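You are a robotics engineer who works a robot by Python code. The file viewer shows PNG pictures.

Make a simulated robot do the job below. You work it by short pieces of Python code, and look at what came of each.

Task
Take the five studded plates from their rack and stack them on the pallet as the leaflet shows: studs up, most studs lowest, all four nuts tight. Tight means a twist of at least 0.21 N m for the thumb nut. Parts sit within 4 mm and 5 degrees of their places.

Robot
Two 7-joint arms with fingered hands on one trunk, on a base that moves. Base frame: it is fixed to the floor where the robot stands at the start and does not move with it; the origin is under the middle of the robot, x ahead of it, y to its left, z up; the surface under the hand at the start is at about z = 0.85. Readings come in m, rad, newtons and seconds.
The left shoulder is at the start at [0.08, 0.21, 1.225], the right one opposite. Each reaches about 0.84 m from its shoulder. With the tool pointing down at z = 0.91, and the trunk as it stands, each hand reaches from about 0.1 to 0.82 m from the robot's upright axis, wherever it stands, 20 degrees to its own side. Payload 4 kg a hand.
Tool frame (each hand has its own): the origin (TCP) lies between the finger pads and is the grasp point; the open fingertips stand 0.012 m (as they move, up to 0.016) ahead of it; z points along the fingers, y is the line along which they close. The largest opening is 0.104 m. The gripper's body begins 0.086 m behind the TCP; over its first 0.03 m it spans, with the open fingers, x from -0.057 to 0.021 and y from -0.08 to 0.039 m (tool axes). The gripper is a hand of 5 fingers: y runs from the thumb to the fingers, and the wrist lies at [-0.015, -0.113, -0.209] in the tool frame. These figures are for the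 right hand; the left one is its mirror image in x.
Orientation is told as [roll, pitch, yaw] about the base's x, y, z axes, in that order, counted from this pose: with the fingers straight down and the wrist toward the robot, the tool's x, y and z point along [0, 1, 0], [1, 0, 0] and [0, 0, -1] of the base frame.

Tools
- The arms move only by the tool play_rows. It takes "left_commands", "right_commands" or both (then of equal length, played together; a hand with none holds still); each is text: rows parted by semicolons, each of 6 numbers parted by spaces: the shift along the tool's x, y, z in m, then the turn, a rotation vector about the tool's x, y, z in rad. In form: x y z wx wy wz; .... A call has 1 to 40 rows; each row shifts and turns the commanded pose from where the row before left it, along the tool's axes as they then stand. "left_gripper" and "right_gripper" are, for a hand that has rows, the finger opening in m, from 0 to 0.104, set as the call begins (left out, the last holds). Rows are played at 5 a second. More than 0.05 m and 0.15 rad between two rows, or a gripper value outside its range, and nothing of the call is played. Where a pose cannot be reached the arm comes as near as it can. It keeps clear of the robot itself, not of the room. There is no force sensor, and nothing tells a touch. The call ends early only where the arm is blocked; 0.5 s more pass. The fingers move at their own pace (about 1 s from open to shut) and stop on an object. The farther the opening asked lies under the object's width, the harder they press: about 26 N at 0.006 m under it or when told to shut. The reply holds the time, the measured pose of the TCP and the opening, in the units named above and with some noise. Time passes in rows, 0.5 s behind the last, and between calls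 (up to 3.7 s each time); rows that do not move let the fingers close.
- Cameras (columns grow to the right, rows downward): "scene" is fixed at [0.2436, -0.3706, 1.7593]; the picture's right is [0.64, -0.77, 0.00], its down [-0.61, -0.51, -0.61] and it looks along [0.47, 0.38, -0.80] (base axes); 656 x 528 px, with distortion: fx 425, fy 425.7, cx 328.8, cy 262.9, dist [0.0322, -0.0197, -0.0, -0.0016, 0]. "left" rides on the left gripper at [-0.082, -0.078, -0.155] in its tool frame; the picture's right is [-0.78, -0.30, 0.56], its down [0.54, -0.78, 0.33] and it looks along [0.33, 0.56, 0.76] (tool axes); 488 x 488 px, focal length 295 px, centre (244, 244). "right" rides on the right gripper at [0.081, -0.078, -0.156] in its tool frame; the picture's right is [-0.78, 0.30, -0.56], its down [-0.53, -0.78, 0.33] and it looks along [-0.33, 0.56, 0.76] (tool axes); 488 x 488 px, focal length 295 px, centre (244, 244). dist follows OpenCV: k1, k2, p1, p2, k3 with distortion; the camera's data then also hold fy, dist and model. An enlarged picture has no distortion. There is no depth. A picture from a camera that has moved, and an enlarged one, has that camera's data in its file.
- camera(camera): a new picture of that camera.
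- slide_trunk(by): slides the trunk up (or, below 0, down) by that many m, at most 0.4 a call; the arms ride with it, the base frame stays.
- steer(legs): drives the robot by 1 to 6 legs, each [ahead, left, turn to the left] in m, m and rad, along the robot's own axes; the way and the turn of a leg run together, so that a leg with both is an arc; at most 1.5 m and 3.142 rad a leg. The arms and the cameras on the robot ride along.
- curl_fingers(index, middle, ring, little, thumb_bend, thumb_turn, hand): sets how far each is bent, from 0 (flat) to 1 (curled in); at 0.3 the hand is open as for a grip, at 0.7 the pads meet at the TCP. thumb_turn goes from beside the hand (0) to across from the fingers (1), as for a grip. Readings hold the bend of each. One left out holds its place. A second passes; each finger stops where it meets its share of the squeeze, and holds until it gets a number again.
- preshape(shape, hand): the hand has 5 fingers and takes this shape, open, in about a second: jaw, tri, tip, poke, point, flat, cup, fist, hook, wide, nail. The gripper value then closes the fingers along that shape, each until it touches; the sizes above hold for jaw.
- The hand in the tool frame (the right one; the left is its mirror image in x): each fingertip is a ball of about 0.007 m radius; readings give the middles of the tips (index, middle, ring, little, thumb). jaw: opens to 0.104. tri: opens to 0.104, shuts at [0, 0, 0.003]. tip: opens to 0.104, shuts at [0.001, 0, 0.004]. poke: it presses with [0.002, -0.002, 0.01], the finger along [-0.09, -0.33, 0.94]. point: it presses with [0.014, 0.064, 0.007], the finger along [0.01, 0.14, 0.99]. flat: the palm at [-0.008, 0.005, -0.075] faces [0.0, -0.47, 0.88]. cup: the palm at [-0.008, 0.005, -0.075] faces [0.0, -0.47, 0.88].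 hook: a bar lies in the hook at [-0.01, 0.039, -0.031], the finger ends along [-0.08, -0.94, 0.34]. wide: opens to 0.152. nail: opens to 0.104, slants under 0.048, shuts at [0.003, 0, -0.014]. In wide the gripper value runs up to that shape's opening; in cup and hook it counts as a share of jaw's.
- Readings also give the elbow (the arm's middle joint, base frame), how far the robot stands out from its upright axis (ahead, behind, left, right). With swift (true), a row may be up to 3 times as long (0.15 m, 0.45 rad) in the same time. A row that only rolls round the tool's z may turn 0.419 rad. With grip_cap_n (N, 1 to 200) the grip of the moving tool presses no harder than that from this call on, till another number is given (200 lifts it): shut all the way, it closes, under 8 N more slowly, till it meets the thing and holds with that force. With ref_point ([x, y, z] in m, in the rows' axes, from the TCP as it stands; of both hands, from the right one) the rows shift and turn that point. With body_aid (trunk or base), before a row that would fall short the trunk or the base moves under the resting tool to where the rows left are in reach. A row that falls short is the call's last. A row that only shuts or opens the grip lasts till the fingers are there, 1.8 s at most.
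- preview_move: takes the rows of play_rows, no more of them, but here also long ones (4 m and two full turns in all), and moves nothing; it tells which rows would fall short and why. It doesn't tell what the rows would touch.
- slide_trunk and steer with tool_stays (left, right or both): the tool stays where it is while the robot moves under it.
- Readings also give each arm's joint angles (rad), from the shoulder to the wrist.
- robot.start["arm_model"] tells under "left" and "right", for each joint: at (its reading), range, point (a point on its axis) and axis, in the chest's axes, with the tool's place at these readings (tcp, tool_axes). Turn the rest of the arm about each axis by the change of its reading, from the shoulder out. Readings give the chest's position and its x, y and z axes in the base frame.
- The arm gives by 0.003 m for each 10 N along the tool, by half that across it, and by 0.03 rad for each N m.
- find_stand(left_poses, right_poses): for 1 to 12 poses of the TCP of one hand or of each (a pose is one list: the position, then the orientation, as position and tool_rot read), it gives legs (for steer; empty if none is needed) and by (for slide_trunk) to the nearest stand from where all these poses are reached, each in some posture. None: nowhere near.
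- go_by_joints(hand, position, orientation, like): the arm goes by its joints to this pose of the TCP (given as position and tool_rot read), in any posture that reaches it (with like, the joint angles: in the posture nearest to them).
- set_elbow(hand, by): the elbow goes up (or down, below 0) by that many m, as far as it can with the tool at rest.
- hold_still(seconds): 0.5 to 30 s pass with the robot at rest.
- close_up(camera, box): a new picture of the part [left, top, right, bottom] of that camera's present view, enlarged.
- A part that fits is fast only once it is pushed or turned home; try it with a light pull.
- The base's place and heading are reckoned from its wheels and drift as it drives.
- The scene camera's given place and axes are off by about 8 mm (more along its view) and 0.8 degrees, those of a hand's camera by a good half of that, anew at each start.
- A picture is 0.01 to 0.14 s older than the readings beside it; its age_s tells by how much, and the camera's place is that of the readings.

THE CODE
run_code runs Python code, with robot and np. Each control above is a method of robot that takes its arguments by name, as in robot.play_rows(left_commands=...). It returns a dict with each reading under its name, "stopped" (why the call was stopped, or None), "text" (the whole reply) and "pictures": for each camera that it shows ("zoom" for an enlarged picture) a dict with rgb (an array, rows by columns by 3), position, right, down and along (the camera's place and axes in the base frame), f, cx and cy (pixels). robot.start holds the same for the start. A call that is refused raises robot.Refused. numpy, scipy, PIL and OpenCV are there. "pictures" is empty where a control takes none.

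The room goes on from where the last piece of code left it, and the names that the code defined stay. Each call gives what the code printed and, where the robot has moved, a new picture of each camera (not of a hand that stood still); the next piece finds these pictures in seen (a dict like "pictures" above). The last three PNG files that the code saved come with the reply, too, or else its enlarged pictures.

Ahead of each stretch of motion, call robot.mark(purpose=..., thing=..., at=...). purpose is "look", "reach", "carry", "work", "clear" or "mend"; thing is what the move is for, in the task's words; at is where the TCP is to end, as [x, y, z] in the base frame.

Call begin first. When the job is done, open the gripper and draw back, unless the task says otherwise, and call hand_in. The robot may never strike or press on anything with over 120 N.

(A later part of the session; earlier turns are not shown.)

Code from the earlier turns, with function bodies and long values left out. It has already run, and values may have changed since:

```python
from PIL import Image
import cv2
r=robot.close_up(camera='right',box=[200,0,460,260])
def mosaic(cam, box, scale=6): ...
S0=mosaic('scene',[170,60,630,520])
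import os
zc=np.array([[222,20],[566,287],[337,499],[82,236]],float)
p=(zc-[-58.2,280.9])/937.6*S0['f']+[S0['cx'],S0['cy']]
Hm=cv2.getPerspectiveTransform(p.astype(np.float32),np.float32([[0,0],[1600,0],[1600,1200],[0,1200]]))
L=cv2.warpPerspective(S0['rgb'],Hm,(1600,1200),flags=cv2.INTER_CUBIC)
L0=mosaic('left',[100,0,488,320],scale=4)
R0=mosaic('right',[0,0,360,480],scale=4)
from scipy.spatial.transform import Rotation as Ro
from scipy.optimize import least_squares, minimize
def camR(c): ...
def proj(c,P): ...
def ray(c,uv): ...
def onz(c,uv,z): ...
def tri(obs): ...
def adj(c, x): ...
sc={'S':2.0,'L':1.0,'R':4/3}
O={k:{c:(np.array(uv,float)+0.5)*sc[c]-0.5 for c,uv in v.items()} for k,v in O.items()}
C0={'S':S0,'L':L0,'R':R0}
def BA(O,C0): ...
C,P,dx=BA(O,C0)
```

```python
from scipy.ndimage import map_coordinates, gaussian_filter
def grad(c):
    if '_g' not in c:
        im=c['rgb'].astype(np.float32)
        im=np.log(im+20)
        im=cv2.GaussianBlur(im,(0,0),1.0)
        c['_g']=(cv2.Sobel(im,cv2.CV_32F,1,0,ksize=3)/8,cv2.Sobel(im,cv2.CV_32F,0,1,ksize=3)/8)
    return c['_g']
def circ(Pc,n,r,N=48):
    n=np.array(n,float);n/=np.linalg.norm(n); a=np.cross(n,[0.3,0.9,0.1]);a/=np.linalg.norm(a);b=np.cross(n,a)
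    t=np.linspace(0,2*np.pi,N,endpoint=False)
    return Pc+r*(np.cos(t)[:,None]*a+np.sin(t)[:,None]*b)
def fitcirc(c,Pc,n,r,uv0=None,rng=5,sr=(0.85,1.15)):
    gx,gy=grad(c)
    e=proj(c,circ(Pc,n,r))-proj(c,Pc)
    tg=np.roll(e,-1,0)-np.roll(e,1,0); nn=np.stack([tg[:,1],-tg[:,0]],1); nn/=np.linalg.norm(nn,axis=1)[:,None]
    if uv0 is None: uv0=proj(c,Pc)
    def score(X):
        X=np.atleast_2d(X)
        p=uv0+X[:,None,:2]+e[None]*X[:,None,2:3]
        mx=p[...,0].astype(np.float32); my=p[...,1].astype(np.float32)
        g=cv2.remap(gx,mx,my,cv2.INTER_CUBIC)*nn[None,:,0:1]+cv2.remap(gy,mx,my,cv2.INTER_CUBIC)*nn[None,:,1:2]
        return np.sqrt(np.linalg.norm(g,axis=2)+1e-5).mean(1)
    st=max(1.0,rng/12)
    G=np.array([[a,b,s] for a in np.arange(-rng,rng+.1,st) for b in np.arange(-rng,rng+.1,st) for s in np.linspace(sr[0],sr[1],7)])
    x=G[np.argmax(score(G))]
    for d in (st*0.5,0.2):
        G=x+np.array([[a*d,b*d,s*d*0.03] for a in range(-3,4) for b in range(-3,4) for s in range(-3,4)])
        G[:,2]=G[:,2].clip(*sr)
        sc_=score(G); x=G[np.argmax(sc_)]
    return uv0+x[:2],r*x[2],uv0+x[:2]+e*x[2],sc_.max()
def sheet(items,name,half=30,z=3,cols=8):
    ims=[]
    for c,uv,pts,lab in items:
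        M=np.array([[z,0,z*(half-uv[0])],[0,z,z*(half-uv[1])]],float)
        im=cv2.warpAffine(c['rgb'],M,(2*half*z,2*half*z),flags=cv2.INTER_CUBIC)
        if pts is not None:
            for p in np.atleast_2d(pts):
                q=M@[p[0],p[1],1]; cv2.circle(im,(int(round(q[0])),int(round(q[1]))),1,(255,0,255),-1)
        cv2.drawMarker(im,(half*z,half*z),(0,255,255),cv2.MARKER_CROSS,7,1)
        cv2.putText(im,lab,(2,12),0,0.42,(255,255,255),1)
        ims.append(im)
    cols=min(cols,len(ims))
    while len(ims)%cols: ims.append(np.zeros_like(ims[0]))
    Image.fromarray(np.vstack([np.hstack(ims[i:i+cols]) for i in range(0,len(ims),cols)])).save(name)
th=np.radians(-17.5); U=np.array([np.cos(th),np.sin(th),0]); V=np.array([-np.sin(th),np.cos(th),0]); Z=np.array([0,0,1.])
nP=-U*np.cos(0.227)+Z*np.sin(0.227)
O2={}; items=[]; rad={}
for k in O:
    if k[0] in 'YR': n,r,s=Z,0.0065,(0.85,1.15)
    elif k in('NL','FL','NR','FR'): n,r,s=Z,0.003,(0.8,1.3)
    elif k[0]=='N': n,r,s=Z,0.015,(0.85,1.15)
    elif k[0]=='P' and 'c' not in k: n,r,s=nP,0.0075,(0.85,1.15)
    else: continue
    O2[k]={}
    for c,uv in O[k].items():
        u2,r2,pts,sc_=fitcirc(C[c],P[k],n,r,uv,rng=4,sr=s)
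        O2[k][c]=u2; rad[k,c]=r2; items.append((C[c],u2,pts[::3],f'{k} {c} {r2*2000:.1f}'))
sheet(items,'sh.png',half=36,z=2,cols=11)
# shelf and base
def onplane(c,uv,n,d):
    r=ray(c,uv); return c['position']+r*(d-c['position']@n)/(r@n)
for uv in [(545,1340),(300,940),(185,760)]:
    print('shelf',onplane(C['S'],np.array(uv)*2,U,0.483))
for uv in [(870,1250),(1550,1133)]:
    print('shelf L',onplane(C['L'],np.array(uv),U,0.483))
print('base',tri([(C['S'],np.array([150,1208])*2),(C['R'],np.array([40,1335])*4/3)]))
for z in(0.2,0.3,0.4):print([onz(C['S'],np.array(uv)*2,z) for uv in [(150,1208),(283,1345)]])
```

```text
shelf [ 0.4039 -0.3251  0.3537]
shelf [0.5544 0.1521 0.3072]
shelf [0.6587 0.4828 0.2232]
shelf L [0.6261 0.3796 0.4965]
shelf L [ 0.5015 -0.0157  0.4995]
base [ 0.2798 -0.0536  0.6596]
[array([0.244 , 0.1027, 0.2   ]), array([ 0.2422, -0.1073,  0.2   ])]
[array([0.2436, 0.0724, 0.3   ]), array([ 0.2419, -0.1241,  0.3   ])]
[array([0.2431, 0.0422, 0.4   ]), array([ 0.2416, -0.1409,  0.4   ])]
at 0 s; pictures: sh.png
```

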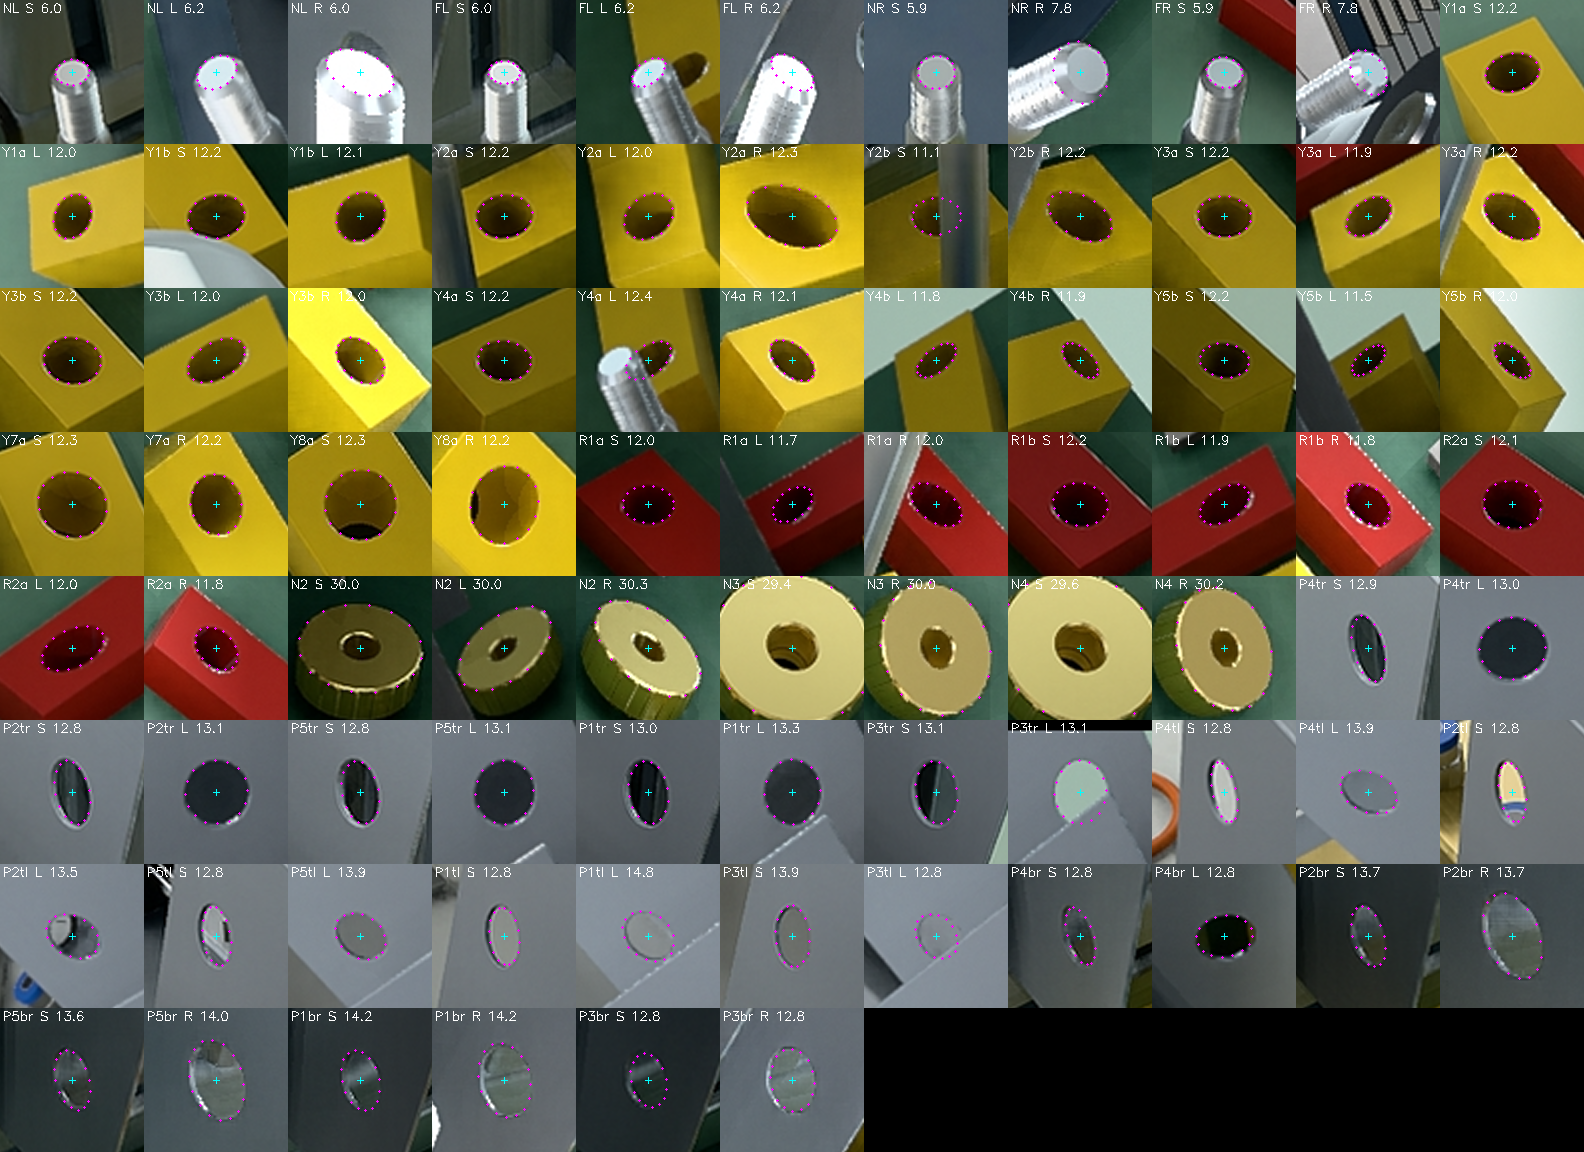

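```python
for k,c in [('NR','R'),('FR','R')]:
    u2,r2,pts,sc_=fitcirc(C[c],P[k],Z,0.003,O[k][c],rng=5,sr=(0.95,1.05)); O2[k][c]=u2
bad=[('Y2b','S'),('P3tl','L'),('P4br','S'),('P3br','S'),('P2tl','L'),('P1tl','L')]
O3={k:{c:uv for c,uv in v.items() if (k,c) not in bad} for k,v in O2.items()}
# single view holes
for k,uv in dict(Y6a=(841,813),Y6b=(973,965),Y7b=(721,1112),Y8b=(606,1182),R2b=(819,749)).items():
    uv=np.array(uv)*2.+0.5; p=onz(C['S'],uv,0.88 if k[0]=='Y' else 0.864); P[k]=p
    O3[k]={'S':fitcirc(C['S'],p,Z,0.006,uv,rng=5)[0]}
p=onz(C['L'],(914,960),0.864); P['N1']=p; O3['N1']={'L':fitcirc(C['L'],p,Z,0.015,np.array([918,962.]),rng=6,sr=(.95,1.05))[0]}
O3={k:v for k,v in O3.items() if not(k[0]=='P' and len(v)<2)}
def BA2(O,C0,P0):
    names=list(O); cs=list(C0); ix={k:i for i,k in enumerate(names)}
    grp={'Y':[k for k in names if k[0]=='Y'],'R':[k for k in names if k[0]=='R'],'N':['N1','N2','N3','N4'],'T':['NL','FL','NR','FR']}
    pairs=[(k,k[:-1]+'b') for k in names if k[0] in 'YR' and k[-1]=='a' and k[:-1]+'b' in names]+[('NL','FL'),('NR','FR')]
    def res(x):
        C={c:adj(C0[c],x[6*i:6*i+6]) for i,c in enumerate(cs)}
        P=x[6*len(cs):].reshape(-1,3); r=[]
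        for c in cs:
            ks=[k for k in names if c in O[k]]
            w=np.array([2.0 if k[0]=='P' else 0.6 for k in ks])[:,None]
            r+=list(((proj(C[c],P[[ix[k] for k in ks]])-np.array([O[k][c] for k in ks]))/w).ravel())
        for g in grp.values():
            zz=P[[ix[k] for k in g],2]; r+=list((zz-zz.mean())/0.0002)
        dd=np.array([np.linalg.norm(P[ix[a]]-P[ix[b]]) for a,b in pairs]); r+=list((dd-0.14)/0.0003)
        for i,c in enumerate(cs):
            s=(0.005,0.008) if c=='S' else (0.003,0.005)
            r+=list(x[6*i:6*i+3]/s[0])+list(x[6*i+3:6*i+6]/s[1])
        return np.array(r)
    s=least_squares(res,np.r_[np.zeros(6*len(cs)),np.array([P0[k] for k in names]).ravel()],loss='soft_l1',x_scale=0.001)
    x=s.x; C={c:adj(C0[c],x[6*i:6*i+6]) for i,c in enumerate(cs)}
    P=dict(zip(names,x[6*len(cs):].reshape(-1,3)))
    return C,P,x[:6*len(cs)].reshape(-1,6)
C,P2,dx=BA2(O3,C0,P)
print(dx)
d=(P2['NL']-P2['NR'])+(P2['FL']-P2['FR']); th=np.arctan2(-d[0],d[1]); print(np.degrees(th),np.linalg.norm(d)/2)
U=np.array([np.cos(th),np.sin(th),0]); V=np.array([-np.sin(th),np.cos(th),0]); T=np.array([U,V,Z])
for k in P2: print(k,P2[k],T@P2[k],[ (c,np.round(proj(C[c],P2[k])-uv,1).tolist()) for c,uv in O3[k].items()])
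def line3(obs):
    ns=[];ds=[]
    for c,a,b in obs:
        n=np.cross(ray(c,a),ray(c,b)); n/=np.linalg.norm(n); ns.append([n@U,n@Z]); ds.append(n@c['position']-(n@V)*0.15)
    return np.linalg.lstsq(np.array(ns),np.array(ds),rcond=None)[0]
print('thin',line3([(C['S'],(460,1520),(1120,2576)),(C['L'],(870,1250),(1550,1133)),(C['R'],(0,1060),(560,1597))]))
print('outer',line3([(C['S'],(600,1880),(1090,2680)),(C['L'],(1050,1280),(1550,1195)),(C['R'],(0,1173),(520,1647))]))
```

```text
[[-0.0015  0.0087 -0.0023 -0.0137  0.0012  0.0027]
 [-0.0029 -0.0032 -0.0099  0.0006 -0.0027 -0.0026]
 [-0.0065 -0.0001  0.0156  0.0025 -0.0053  0.0031]]
-17.464420678445013 0.25013560773303173
NL [0.6189 0.1109 1.0435] [0.5571 0.2916 1.0435] [('S', [-0.2, 0.0]), ('L', [-0.1, -0.1]), ('R', [0.1, 0.0])]
FL [0.7525 0.0689 1.0435] [0.6971 0.2915 1.0435] [('S', [0.0, 0.2]), ('L', [0.1, -0.0]), ('R', [-0.1, -0.1])]
NR [ 0.5438 -0.1277  1.0435] [0.5571 0.0414 1.0435] [('S', [0.1, -0.1]), ('R', [-0.0, 0.1])]
FR [ 0.6774 -0.1697  1.0435] [0.6971 0.0414 1.0435] [('S', [-0.0, -0.0]), ('R', [-0.1, 0.1])]
Y1a [0.6689 0.3916 0.8747] [0.5205 0.5743 0.8747] [('S', [0.1, -0.0]), ('L', [-0.1, 0.1])]
Y1b [0.627  0.2581 0.8747] [0.5206 0.4344 0.8747] [('S', [0.1, 0.2]), ('L', [-0.1, 0.1])]
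Y2a [0.6942 0.1834 0.8747] [0.6071 0.3833 0.8747] [('S', [0.0, -0.1]), ('L', [0.1, 0.1]), ('R', [0.1, -0.1])]
Y2b [0.8277 0.1411 0.8747] [0.7472 0.3829 0.8747] [('R', [-0.1, 0.1])]
Y3a [0.8573 0.0822 0.8747] [0.7931 0.3357 0.8747] [('S', [0.0, -0.1]), ('L', [0.1, -0.0]), ('R', [-0.1, -0.0])]
Y3b [ 0.8168 -0.0517  0.8747] [0.7947 0.1958 0.8747] [('S', [-0.0, -0.0]), ('L', [-0.0, -0.0]), ('R', [0.1, 0.1])]
Y4a [0.952  0.0204 0.8747] [0.902  0.3052 0.8747] [('S', [-0.0, -0.2]), ('L', [0.7, -0.2]), ('R', [-0.3, -0.2])]
Y4b [ 1.0831 -0.0287  0.8747] [1.0418 0.2977 0.8747] [('L', [-0.1, -0.0]), ('R', [0.0, 0.1])]
Y5b [1.1308 0.0422 0.8747] [1.066  0.3797 0.8747] [('S', [0.0, 0.1]), ('L', [-0.2, -0.1]), ('R', [0.0, 0.0])]
Y7a [ 0.5915 -0.2303  0.8747] [ 0.6333 -0.0422  0.8747] [('S', [-0.0, 0.1]), ('R', [-0.0, -0.1])]
Y8a [ 0.4793 -0.184   0.8747] [ 0.5125 -0.0317  0.8747] [('S', [-0.0, 0.0]), ('R', [0.0, -0.0])]
R1a [0.9157 0.0999 0.8607] [0.8435 0.3701 0.8607] [('S', [-0.1, -0.1]), ('L', [0.1, 0.0]), ('R', [-0.0, -0.2])]
R1b [ 0.8803 -0.0355  0.8607] [0.8504 0.2304 0.8607] [('S', [-0.1, -0.1]), ('L', [0.1, -0.1]), ('R', [0.1, 0.2])]
R2a [ 0.8202 -0.1189  0.8608] [0.8181 0.1328 0.8608] [('S', [0.1, 0.0]), ('L', [-0.2, 0.1]), ('R', [-0.0, 0.2])]
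N2 [1.0264 0.0656 0.8625] [0.9594 0.3706 0.8625] [('S', [0.0, 0.2]), ('L', [-0.2, 0.2]), ('R', [0.2, -0.0])]
N3 [ 0.6424 -0.2595  0.8625] [ 0.6906 -0.0547  0.8625] [('S', [-0.1, -0.0]), ('R', [0.1, -0.0])]
N4 [ 0.6793 -0.322   0.8625] [ 0.7446 -0.1033  0.8625] [('S', [-0.0, 0.0]), ('R', [0.0, -0.0])]
P4tr [0.756  0.1697 1.0524] [0.6702 0.3887 1.0524] [('S', [-0.0, 0.2]), ('L', [-0.2, -0.1])]
P2tr [0.8327 0.1464 1.0523] [0.7504 0.3896 1.0523] [('S', [0.0, 0.1]), ('L', [-0.1, -0.0])]
P5tr [0.9095 0.1231 1.0522] [0.8307 0.3904 1.0522] [('S', [-0.0, -0.1]), ('L', [0.1, 0.0])]
P1tr [0.986  0.0999 1.0524] [0.9106 0.3912 1.0524] [('S', [0.0, 0.1]), ('L', [-0.1, -0.0])]
P3tr [1.0626 0.0767 1.0525] [0.9906 0.392  1.0525] [('S', [0.0, 0.2]), ('L', [-0.2, -0.1])]
P4tl [0.8294 0.4097 1.0516] [0.6682 0.6397 1.0516] [('S', [-0.1, -0.5]), ('L', [0.6, 0.1])]
P5tl [0.9827 0.3631 1.0518] [0.8284 0.6413 1.0518] [('S', [-0.1, -0.3]), ('L', [0.4, 0.1])]
P2br [0.8011 0.1563 0.9156] [0.7173 0.3895 0.9156] [('S', [-0.0, -0.0]), ('R', [0.0, 0.0])]
P5br [0.8777 0.1331 0.9157] [0.7973 0.3903 0.9157] [('S', [-0.2, -0.6]), ('R', [0.1, 0.5])]
P1br [0.9543 0.11   0.916 ] [0.8773 0.3914 0.916 ] [('S', [0.0, 0.1]), ('R', [-0.0, -0.0])]
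Y6a [ 0.7664 -0.3027  0.8747] [ 0.8219 -0.0588  0.8747] [('S', [0.0, 0.0])]
Y6b [ 0.7201 -0.4349  0.8747] [ 0.8175 -0.1987  0.8747] [('S', [-0.0, -0.0])]
Y7b [ 0.5209 -0.3512  0.8747] [ 0.6023 -0.1787  0.8747] [('S', [0.0, 0.0])]
Y8b [ 0.4373 -0.3176  0.8747] [ 0.5124 -0.1717  0.8747] [('S', [0.0, 0.0])]
R2b [ 0.8137 -0.2587  0.8608] [ 0.8538 -0.0025  0.8608] [('S', [0.1, 0.1])]
N1 [0.6214 0.2062 0.8625] [0.5309 0.3832 0.8625] [('L', [0.0, -0.0])]
thin [0.5285 0.2808]
outer [0.4852 0.2806]
at 0 s; pictures: none, as the robot has not moved
```

```python
PT={k:T@v for k,v in P2.items()}
R_DOWN=np.array([[0,1,0],[1,0,0],[0,0,-1]],float).T
def rpy2R(rpy): return Ro.from_euler('xyz',rpy).as_matrix()@R_DOWN
def R2rpy(R): return Ro.from_matrix(R@R_DOWN.T).as_euler('xyz')
def rot(ax,a): return Ro.from_rotvec(np.array(ax,float)/np.linalg.norm(ax)*a).as_matrix()
AM=robot.start['arm_model']
def rod(k,a):
    K=np.array([[0,-k[2],k[1]],[k[2],0,-k[0]],[-k[1],k[0],0]]); return np.eye(3)+np.sin(a)*K+(1-np.cos(a))*K@K
ARM={}
for h in('left','right'):
    m=AM[h]; ax=np.array(m['axis']); ax/=np.linalg.norm(ax,axis=1)[:,None]
    u_,s_,vt=np.linalg.svd(np.array(m['tool_axes']).T)
    ARM[h]=dict(q0=np.array(m['at']),lim=np.array(m['range']),pt=np.array(m['point']),ax=ax,tcp=np.array(m['tcp']),R=u_@vt)
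def fk(h,q,full=False):
    A=ARM[h]; R=np.eye(3); t=np.zeros(3); pts=[];axs=[]
    for i in range(7):
        pts.append(R@A['pt'][i]+t); axs.append(R@A['ax'][i])
        Ri=rod(A['ax'][i],q[i]-A['q0'][i]); t=t+R@(A['pt'][i]-Ri@A['pt'][i]); R=R@Ri
    p=R@A['tcp']+t; Rt=R@A['R']
    return (p,Rt,np.array(pts),np.array(axs)) if full else (p,Rt)
def ik(h,p,R,q,it=60,marg=0.05):
    A=ARM[h]; q=np.array(q,float); lo=A['lim'][:,0]+marg; hi=A['lim'][:,1]-marg
    for _ in range(it):
        pc,Rc,pts,axs=fk(h,q,True)
        e=np.r_[p-pc,0.3*Ro.from_matrix(R@Rc.T).as_rotvec()]
        if np.linalg.norm(e)<2e-4: break
        J=np.vstack([np.cross(axs,pc-pts).T,0.3*axs.T])
        w=np.ones(7)
        for _2 in range(2):
            Jw=J*w; dq=w*(Jw.T@np.linalg.solve(Jw@Jw.T+1e-4*np.eye(6),e))
            blk=((q<=lo+1e-6)&(dq<0))|((q>=hi-1e-6)&(dq>0))
            if not blk.any(): break
            w[blk]=0
        dq*=min(1,0.4/np.abs(dq).max()); q=np.clip(q+dq,lo,hi)
    return q,np.linalg.norm(e)
for h in ARM:
    p,R,pts,axs=fk(h,ARM[h]['q0'],True); print(h,np.linalg.norm(pts[3]-pts[1]),np.linalg.norm(pts[5]-pts[3]),R.T@(pts[5]-p),R.T@axs[6])
    print(fk(h,np.zeros(7),True))
r=robot.preview_move(left_commands='0 0.3 0.1 0 0 0; 0 0.1 0 0 0 0;0 0.1 0 0 0 0'); print(r['text']); print(r.keys())
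Image.fromarray(robot.close_up(camera='scene',box=[0,300,330,528])['pictures']['zoom']['rgb']).save('z1.png')
```

```text
left 0.30069369797187306 0.3006888424933656 [ 0.0149 -0.1135 -0.2092] [-0.     -0.6018 -0.7987]
(array([ 0.0437,  0.1945, -0.835 ]), array([[-0.0001,  0.8   , -0.6   ],
       [ 1.    ,  0.0007,  0.0007],
       [ 0.001 , -0.6   , -0.8   ]]), array([[ 0.0767,  0.2084,  0.0705],
       [ 0.0769,  0.2085,  0.0005],
       [ 0.0772,  0.2086, -0.0895],
       [ 0.0577,  0.2088, -0.2996],
       [ 0.078 ,  0.2089, -0.3956],
       [ 0.0785,  0.2092, -0.5995],
       [ 0.0786,  0.2093, -0.6696]]), array([[-0.0025, -0.0012,  1.    ],
       [ 0.0001, -1.    , -0.0012],
       [-0.0024, -0.0011,  1.    ],
       [ 0.0001, -1.    , -0.0011],
       [-0.0024, -0.0011,  1.    ],
       [ 0.0001, -1.    , -0.0011],
       [-0.0022, -0.001 ,  1.    ]]))
right 0.30066888764885535 0.300633131906648 [-0.015  -0.1135 -0.2093] [0.     0.6018 0.7987]
(array([ 0.0439, -0.1955, -0.8355]), array([[ 0.    ,  0.8002, -0.5997],
       [ 1.    ,  0.0007,  0.001 ],
       [ 0.0012, -0.5997, -0.8002]]), array([[ 0.0767, -0.2116,  0.07  ],
       [ 0.0769, -0.2115, -0.    ],
       [ 0.0772, -0.2114, -0.09  ],
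       [ 0.0578, -0.2111, -0.3001],
       [ 0.078 , -0.211 , -0.3959],
       [ 0.0785, -0.2107, -0.6   ],
       [ 0.0788, -0.2107, -0.6699]]), array([[ 0.0025,  0.0012, -1.    ],
       [ 0.    , -1.    , -0.0012],
       [ 0.0026,  0.0012, -1.    ],
       [ 0.0001, -1.    , -0.0012],
       [ 0.0026,  0.0011, -1.    ],
       [ 0.0001, -1.    , -0.0012],
       [ 0.0026,  0.0012, -1.    ]]))
left hand would fall short: row 2, 3 (row 2: joint 4 at its end (1 is at the shoulder); short by 0.049 m and 0.0 rad; no clear posture reaches the last pose from here; it does with the base 0.2 m ahead and 0.0 to the left; with body_aid the robot looks for a place from which the rows are in reach)
left fingertips at the last pose, as now bent (base frame): [[0.993, 0.225, 1.096], [0.994, 0.242, 1.095], [0.995, 0.259, 1.099], [0.992, 0.274, 1.118], [0.876, 0.231, 1.097]]
dict_keys(['stopped', 'text', 'left hand would fall short', 'left fingertips at the last pose, as now bent (base frame)', 'pictures'])
at 0 s; pictures: scene, z1.png
```

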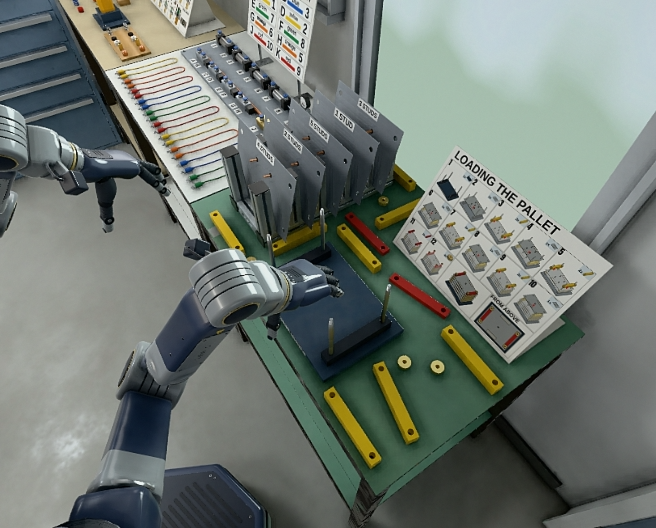

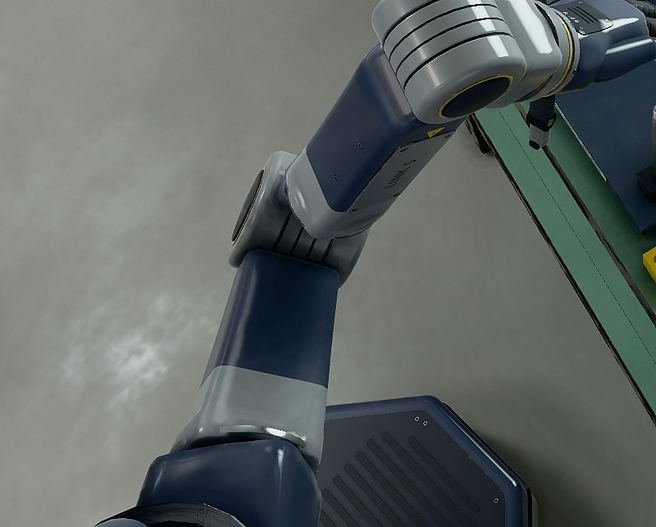

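```python
def crop(c,box,name=None,z=1):
    l,t,r_,b=box; im=Image.fromarray(c['rgb'][t:b,l:r_])
    if z!=1: im=im.resize((int((r_-l)*z),int((b-t)*z)),Image.LANCZOS)
    a=np.array(im)
    if name: Image.fromarray(a).save(name)
    return a
a=crop(S0,[280,100,1580,1300]); a=(255*(a/255.)**0.7).astype(np.uint8); Image.fromarray(a).save('c1.png')
SH=mosaic('scene',[0,95,180,245],scale=6)
Image.fromarray(SH['rgb']).save('c2.png')
```

```text
at 0 s; pictures: c1.png, c2.png
```

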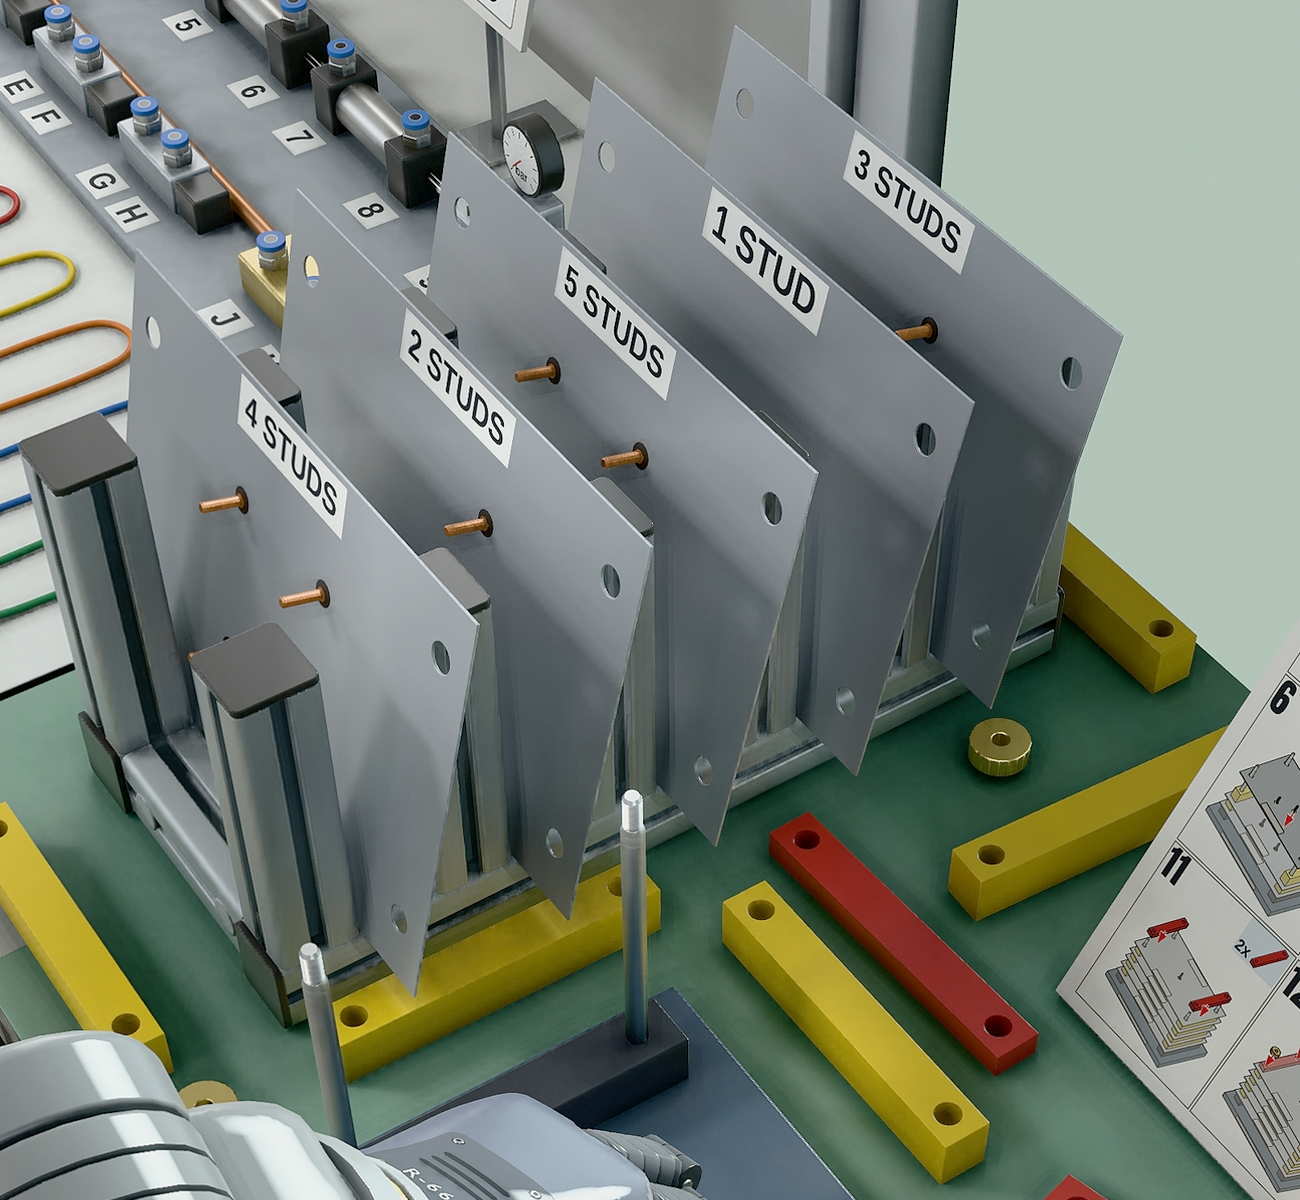

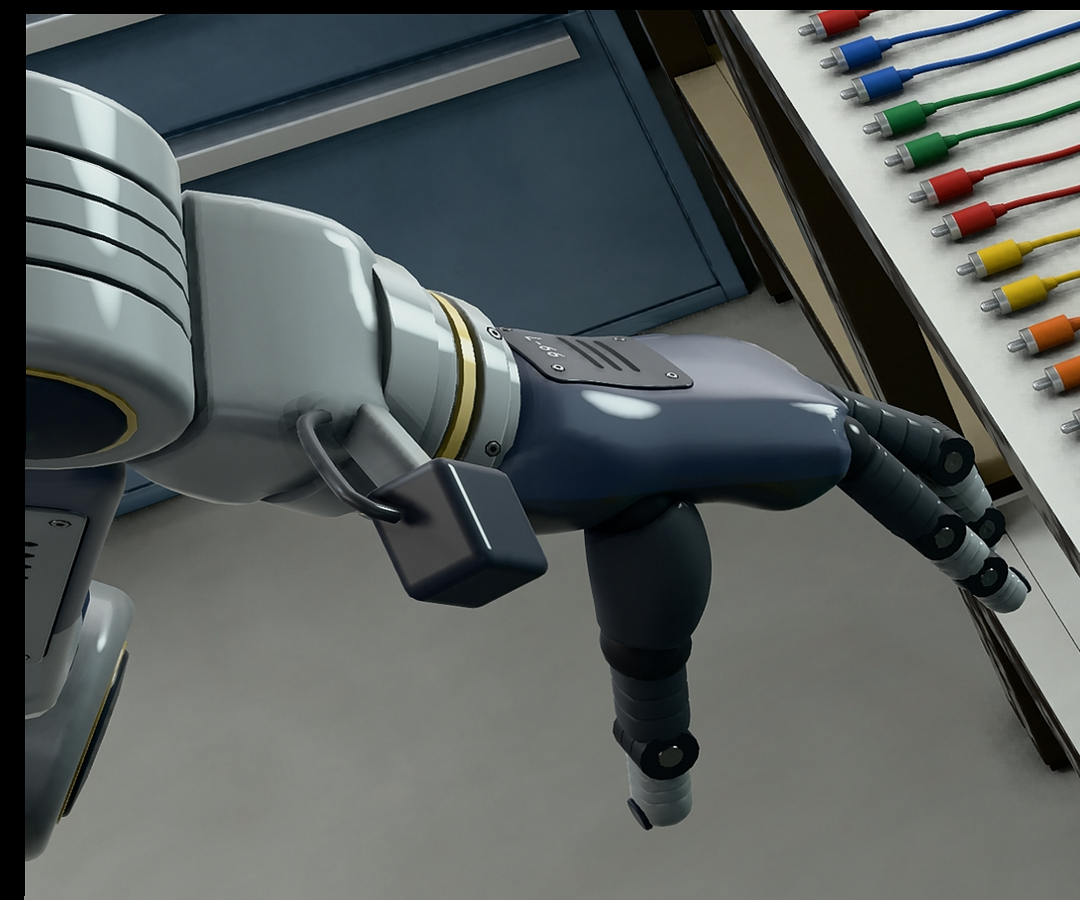

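```python
def toT(c,Tm=None,t0=None):
    Tm=T if Tm is None else Tm; t0=np.zeros(3) if t0 is None else t0
    d={k:v for k,v in c.items()}
    d['position']=Tm@np.asarray(c['position'])+t0
    for k in('right','down','along'): d[k]=Tm@np.asarray(c[k])
    return d
CT={k:toT(v) for k,v in C.items()}
cs=lambda u,v:(u+280,v+100)
def tr(**kw):
    ob=[(CT[k],np.array(v,float)) for k,v in kw.items()]; p=tri(ob)
    return p,[np.round(proj(c,p)-uv,1).tolist() for c,uv in ob]
print('FR upright near-right',tr(S=cs(233,714),L=(652,683)))
print('FR upright far-left',tr(S=cs(275,620),L=(560,643)))
print('FR upright far-right',tr(S=cs(322,675),L=(643,601)))
print('FL upright far-right',tr(S=cs(140,462),L=(345,756)))
print('rack base near-right bottom',tr(S=cs(286,1028),L=(846,890)))
print('Y3 corner bottom',tr(S=cs(946,1185),R=np.array((572,519))*4/3))
print('R2 corner bottom',tr(L=(1320,310),S=(1315,1325)))
print('pallet near right top',tr(S=(920,1912),R=np.array((474,1036))*4/3))
print('pallet far right top',tr(S=(1400,1612),R=np.array((727,755))*4/3))
print('block near right top',tr(S=(944,1802),R=np.array((497,963))*4/3))
print('block L near inner top',tr(L=(1141,840),R=np.array((84,534))*4/3))
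print('block L near inner bottom',tr(L=(1151,868),R=np.array((87,566))*4/3))
print('block L near outer top',tr(L=(1070,860),R=np.array((36,484))*4/3))
for nm,uv in dict(rackfar=cs(1054,652),leafBL=(1336,1090),leafBR=(2032,1818),tabBR=(2480,1642),tabBL=cs(1250,694),tabFR=(1234,2594),tabFL=(124,860)).items(): print(nm,onz(CT['S'],uv,0.8487))
print('leafTL',tr(S=(1720,512),R=np.array((970,26))*4/3))
print('stud',tr(S=cs(323,594),L=(537,634)),tr(S=cs(282,602),L=(534,660)))
print('post shoulder',tr(S=cs(314,985),L=(1002,645),R=np.array((103,262))*4/3))
def ortho(c,z,u0=0.45,u1=1.15,v0=-0.28,v1=0.72,s=1400):
    vv,uu=np.meshgrid(np.arange(v1,v0,-1/s),np.arange(u1,u0,-1/s))
    p=proj(c,np.stack([uu,vv,np.full_like(uu,z)],-1)).astype(np.float32)
    im=cv2.remap(c['rgb'],p[...,0],p[...,1],cv2.INTER_LINEAR)
    for u in np.arange(np.ceil(u0*10)/10,u1,0.1): 
        y=int((u1-u)*s); cv2.line(im,(0,y),(im.shape[1],y),(255,255,255),1); cv2.putText(im,f'{u:.1f}',(2,y-2),0,0.5,(255,0,0),1)
    for v in np.arange(np.ceil(v0*10)/10,v1,0.1):
        x=int((v1-v)*s); cv2.line(im,(x,0),(x,im.shape[0]),(255,255,255),1); cv2.putText(im,f'{v:.1f}',(x+2,14),0,0.5,(255,0,0),1)
    return im
Image.fromarray(ortho(CT['S'],0.8747)).save('c1.png')
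```

```text
FR upright near-right (array([0.5892, 0.4136, 1.043 ]), [[-0.2, 2.9], [-2.5, -1.5]])
FR upright far-left (array([0.6289, 0.4531, 1.0431]), [[0.0, 0.7], [-0.6, -0.3]])
FR upright far-right (array([0.629 , 0.4134, 1.0437]), [[-0.0, 1.8], [-1.6, -0.9]])
FL upright far-right (array([0.6278, 0.5751, 1.0412]), [[0.0, 0.1], [-0.1, -0.0]])
rack base near-right bottom (array([0.5862, 0.4147, 0.847 ]), [[-0.1, 0.4], [-0.3, -0.3]])
Y3 corner bottom (array([0.7865, 0.1818, 0.8452]), [[0.2, -1.5], [-0.2, 1.3]])
R2 corner bottom (array([0.8044, 0.1425, 0.8466]), [[-0.4, -0.3], [-0.2, 0.5]])
pallet near right top (array([0.5165, 0.0099, 0.8649]), [[-1.7, 1.6], [1.6, -2.0]])
pallet far right top (array([0.7374, 0.0077, 0.8674]), [[-0.9, 2.4], [0.8, -2.0]])
block near right top (array([0.5394, 0.0301, 0.8925]), [[-3.5, 3.8], [3.3, -4.7]])
block L near inner top (array([0.538 , 0.2769, 0.897 ]), [[-1.4, -1.6], [-1.4, 2.3]])
block L near inner bottom (array([0.5402, 0.2782, 0.8656]), [[-1.2, -1.4], [-1.2, 2.0]])
block L near outer top (array([0.5396, 0.3042, 0.895 ]), [[-0.5, -0.6], [-0.6, 0.9]])
rackfar [1.0304 0.4156 0.8487]
leafBL [0.8922 0.2392 0.8487]
leafBR [ 0.8908 -0.1835  0.8487]
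tabBR [ 1.094  -0.2289  0.8487]
tabBL [1.0941 0.3374 0.8487]
tabFR [ 0.4827 -0.2267  0.8487]
tabFL [0.4833 0.683  0.8487]
leafTL (array([1.0425, 0.2364, 1.1113]), [[-0.3, -0.7], [-0.0, 0.9]])
stud (array([0.6621, 0.4783, 1.022 ]), [[0.0, 0.2], [-0.2, -0.1]]) (array([0.6426, 0.4768, 1.028 ]), [[0.1, 0.9], [-0.8, -0.4]])
post shoulder (array([0.5571, 0.2922, 1.0234]), [[-0.0, -2.6], [-0.3, -1.1], [-1.1, 5.5]])
at 0 s; pictures: c1.png
```

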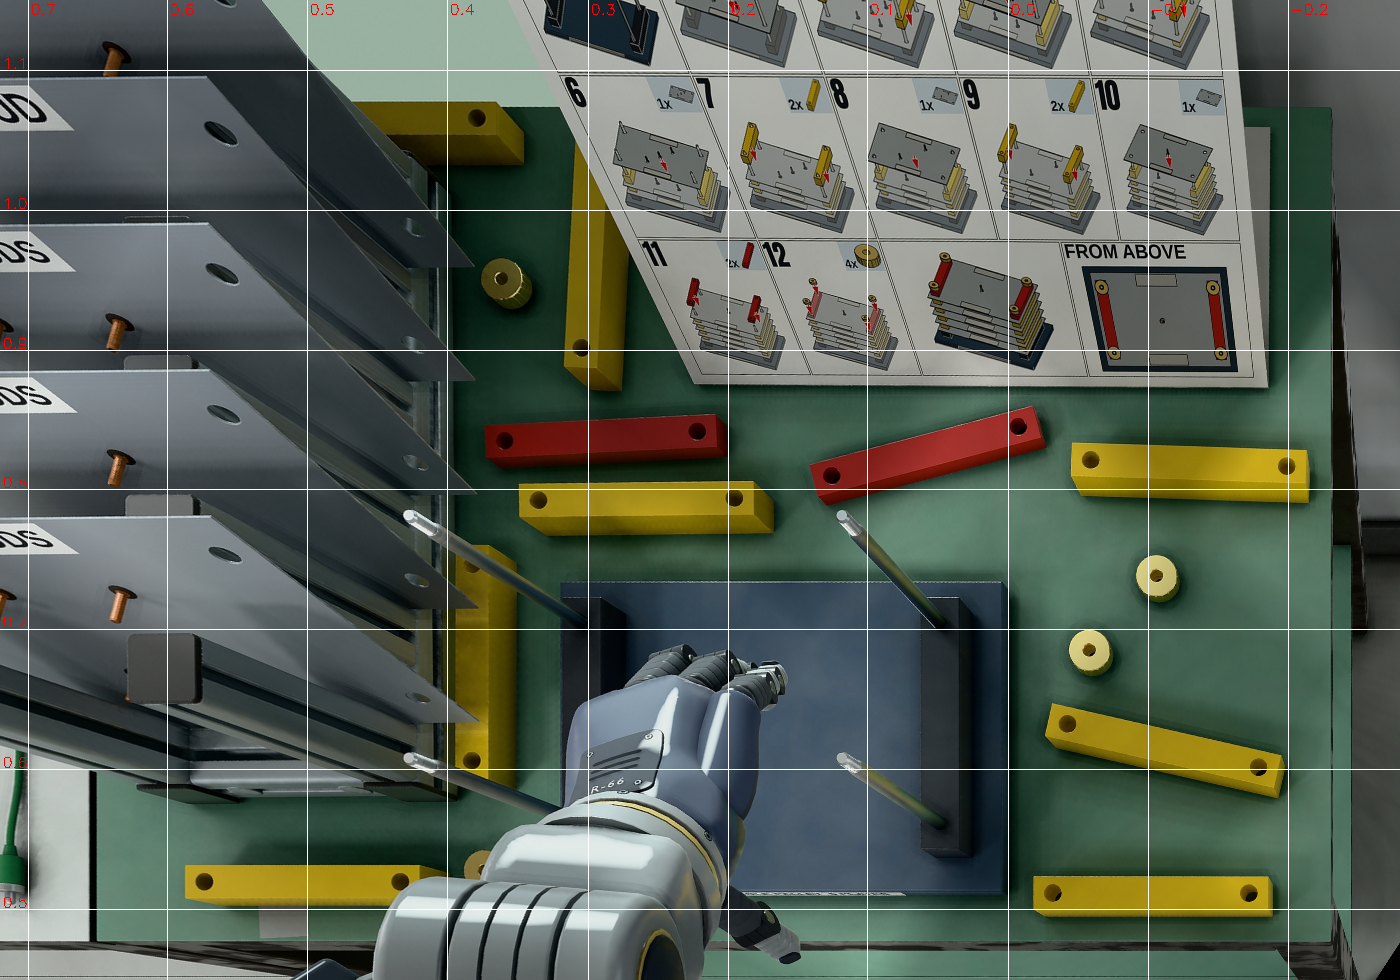

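```python
st=robot.start
def pose(r,h): return np.array(r[h+'_position'],float),rpy2R(r[h+'_tool_rot'])
SHc=adj(SH,dx[0])
pL,RL=pose(st,'left'); pR,RR=pose(st,'right')
def intool(c,uv,p,R,x):
    q=onplane(c,uv,R[:,0],(p+R[:,0]*x)@R[:,0]); return R.T@(q-p)
for nm,uv,x in [('iMCP',(852,430),-0.014),('iPIP',(945,538),-0.014),('iDIP',(990,578),-0.013),('itip',(1008,594),-0.0056),('tCMC',(640,505),0),('tmid',(648,570),0),('tMCP',(645,655),0),('tIP',(670,755),-0.008),('ttip',(662,803),0.0004),('flange',(455,385),0.015),('cam',(465,535),-0.082)]:
    print(nm,intool(SHc,uv,pL,RL,x))
tipsL=pL+np.array(st['left_fingertips'])@RL.T; tipsR=pR+np.array(st['right_fingertips'])@RR.T
it=[]
for nm,c,tips in [('SH',SHc,tipsL),('S',C['S'],tipsR),('L',C['L'],tipsL),('R',C['R'],tipsR),('Lraw',L0,tipsL),('Rraw',R0,tipsR)]:
    for i in (0,4):
        n=tips[i]-c['position']; it.append((c,proj(c,tips[i]),proj(c,circ(tips[i],n,0.007,24)),f'{nm} {i}'))
sheet(it,'sh.png',half=90,z=1,cols=6)
# wall
print(tr(S=(1100,200),L=(215,282)))
```

```text
iMCP [-0.014   0.0296 -0.0803]
iPIP [-0.014   0.0419 -0.0309]
iDIP [-0.013   0.0503 -0.0077]
itip [-0.0056  0.0568  0.0085]
tCMC [ 0.     -0.0271 -0.0843]
tmid [-0.     -0.0337 -0.0652]
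tMCP [ 0.     -0.0459 -0.0418]
tIP [-0.008  -0.056  -0.0145]
ttip [ 0.0004 -0.0629  0.0062]
flange [ 0.015  -0.0484 -0.1311]
cam [-0.082  -0.0869 -0.1647]
(array([1.0465, 0.6776, 1.0417]), [[-18.8, -46.6], [38.2, 6.8]])
at 0 s; pictures: sh.png
```

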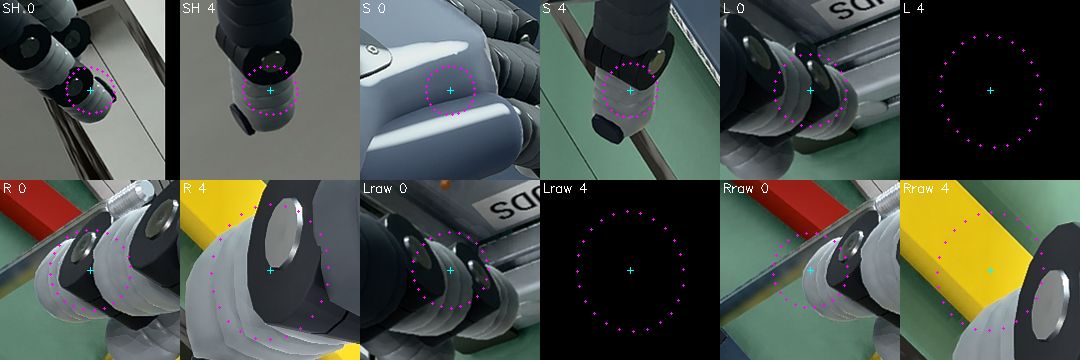

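```python
def zoom_at(cam,uv,half):
    W,H=(656,528) if cam=='scene' else (488,488)
    hx=half*W/H; 
    x0=int(np.clip(uv[0]-hx,0,W-2*hx)); y0=int(np.clip(uv[1]-half,0,H-2*half))
    return robot.close_up(camera=cam,box=[x0,y0,int(x0+2*hx),int(y0+2*half)])['pictures']['zoom']
Lt=zoom_at('left',(285,402),45)
def gridcrop(c,uv,half,z,step=20):
    uv=np.round(uv).astype(int)
    M=np.array([[z,0,z*(half-uv[0])],[0,z,z*(half-uv[1])]],float)
    im=cv2.warpAffine(c['rgb'],M,(int(2*half*z),int(2*half*z)),flags=cv2.INTER_CUBIC)
    im=(255*(im/255.)**0.7).astype(np.uint8)
    for x in range((uv[0]-half)//step*step+step,uv[0]+half,step):
        X=int(z*(x-uv[0]+half)); cv2.line(im,(X,0),(X,8),(255,255,0),1); cv2.putText(im,str(x),(X-12,20),0,0.33,(255,255,0),1)
        for y in range((uv[1]-half)//step*step+step,uv[1]+half,step):
            Y=int(z*(y-uv[1]+half)); cv2.circle(im,(X,Y),1,(255,0,255),-1)
    for y in range((uv[1]-half)//step*step+step,uv[1]+half,step):
        Y=int(z*(y-uv[1]+half)); cv2.line(im,(0,Y),(8,Y),(255,255,0),1); cv2.putText(im,str(y),(10,Y+3),0,0.33,(255,255,0),1)
    return im
ims=[gridcrop(SH,(1005,590),50,4),gridcrop(SH,(662,795),50,4),gridcrop(S0,(615,1640),50,4),gridcrop(S0,(1000,1380),80,2.5),
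     gridcrop(L0,(520,945),100,2),gridcrop(Lt,(250,250),200,1,40),gridcrop(R0,(1075,925),100,2),gridcrop(R0,(870,1690),125,1.6)]
Image.fromarray(np.vstack([np.hstack(ims[:4]),np.hstack(ims[4:])])).save('sh.png')
```

```text
at 0 s; pictures: sh.png
```

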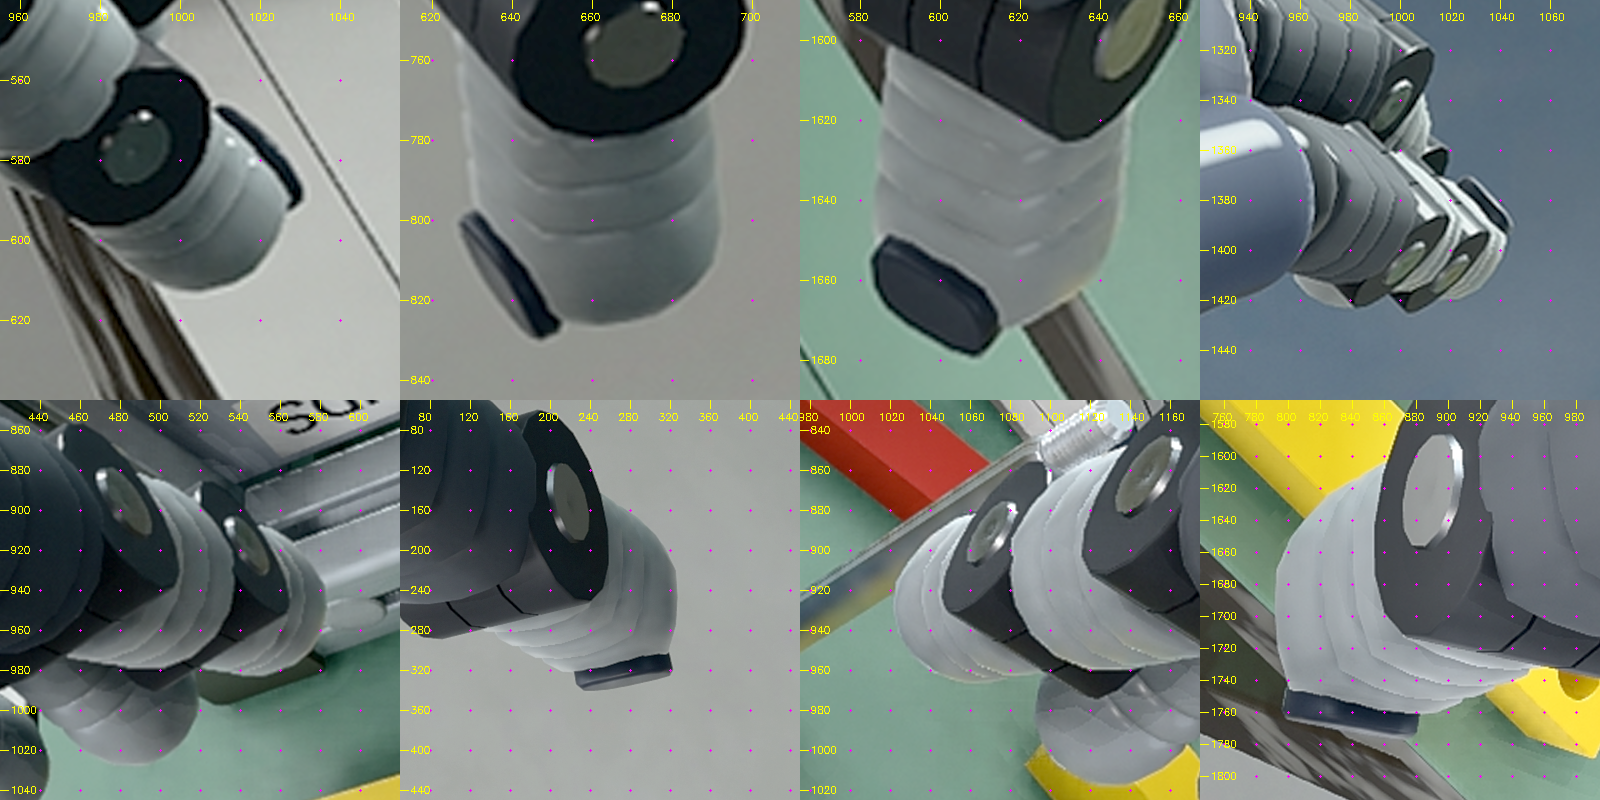

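```python
def conv(uv,cfrom,cto): return (np.array(uv,float)-[cfrom['cx'],cfrom['cy']])/cfrom['f']*cto['f']+[cto['cx'],cto['cy']]
iL=np.array([-0.0057,0.0578,0.0033]); tL=np.array([0.0,-0.059,0.0018]); mir=np.array([-1,1,1])
FT=[('S',pL+RL@iL,conv((1003,589),SH,S0),3),('S',pL+RL@tL,conv((663,798),SH,S0),3),('S',pR+RR@(tL*mir),np.array((613,1641)),3),
    ('L',pL+RL@iL,np.array((546,942)),4),('L',pL+RL@tL,conv((252,245),Lt,L0),6),('R',pR+RR@(iL*mir),np.array((1060,925)),4),('R',pR+RR@(tL*mir),np.array((855,1688)),6)]
def BA3(O,C0,P0,FT):
    names=list(O); cs=list(C0); ix={k:i for i,k in enumerate(names)}
    grp={'Y':[k for k in names if k[0]=='Y'],'R':[k for k in names if k[0]=='R'],'N':['N1','N2','N3','N4'],'T':['NL','FL','NR','FR']}
    pairs=[(k,k[:-1]+'b') for k in names if k[0] in 'YR' and k[-1]=='a' and k[:-1]+'b' in names]+[('NL','FL'),('NR','FR')]
    def res(x):
        C={c:adj(C0[c],x[6*i:6*i+6]) for i,c in enumerate(cs)}
        P=x[6*len(cs):].reshape(-1,3); r=[]
        for c in cs:
            ks=[k for k in names if c in O[k]]
            w=np.array([2.0 if k[0]=='P' else 0.4 for k in ks])[:,None]
            r+=list(((proj(C[c],P[[ix[k] for k in ks]])-np.array([O[k][c] for k in ks]))/w).ravel())
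        for c,p,uv,s in FT: r+=list((proj(C[c],p)-uv)/s)
        for g in grp.values():
            zz=P[[ix[k] for k in g],2]; r+=list((zz-zz.mean())/0.0002)
        dd=np.array([np.linalg.norm(P[ix[a]]-P[ix[b]]) for a,b in pairs]); r+=list((dd-0.14)/0.0002)
        for i,c in enumerate(cs):
            s=(0.008,0.01) if c=='S' else (0.005,0.006)
            r+=list(x[6*i:6*i+3]/s[0]*[1,1,.5])+list(x[6*i+3:6*i+6]/s[1])
        return np.array(r)
    s=least_squares(res,np.r_[np.zeros(6*len(cs)),np.array([P0[k] for k in names]).ravel()],x_scale=0.001)
    x=s.x; C={c:adj(C0[c],x[6*i:6*i+6]) for i,c in enumerate(cs)}
    P=dict(zip(names,x[6*len(cs):].reshape(-1,3)))
    return C,P,x[:6*len(cs)].reshape(-1,6)
C3,P3_,dx3=BA3(O3,C0,P2,FT)
print(dx3)
for c,p,uv,s in FT: print(c,proj(C3[c],p)-uv)
for k in('NL','FR','Y1a','Y8b','P3tr'): print(k,P3_[k],P3_[k]-P2[k])
d=(P3_['NL']-P3_['NR'])+(P3_['FL']-P3_['FR']); print(np.degrees(np.arctan2(-d[0],d[1])))
```

```text
[[ 0.0015  0.0054 -0.0031 -0.0135  0.0003  0.0017]
 [-0.0049 -0.0066 -0.0106 -0.0001 -0.0031 -0.0035]
 [-0.0036 -0.003   0.0155  0.0034 -0.0059  0.0022]]
S [-2.605   1.9464]
S [-0.3759 -1.4967]
S [ 1.7915 -2.4385]
L [0.8756 7.1833]
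L [-5.6826 -7.8173]
R [2.277  5.4961]
R [ 3.082  -3.0037]
NL [0.6219 0.1108 1.0461] [ 0.003  -0.0002  0.0026]
FR [ 0.6807 -0.1699  1.0462] [ 0.0033 -0.0002  0.0027]
Y1a [0.6715 0.3916 0.8774] [ 0.0026 -0.      0.0026]
Y8b [ 0.4408 -0.318   0.8774] [ 0.0035 -0.0005  0.0026]
P3tr [1.0657 0.077  1.0552] [0.0031 0.0004 0.0027]
-17.401827628943693
at 0 s; pictures: none, as the robot has not moved
```

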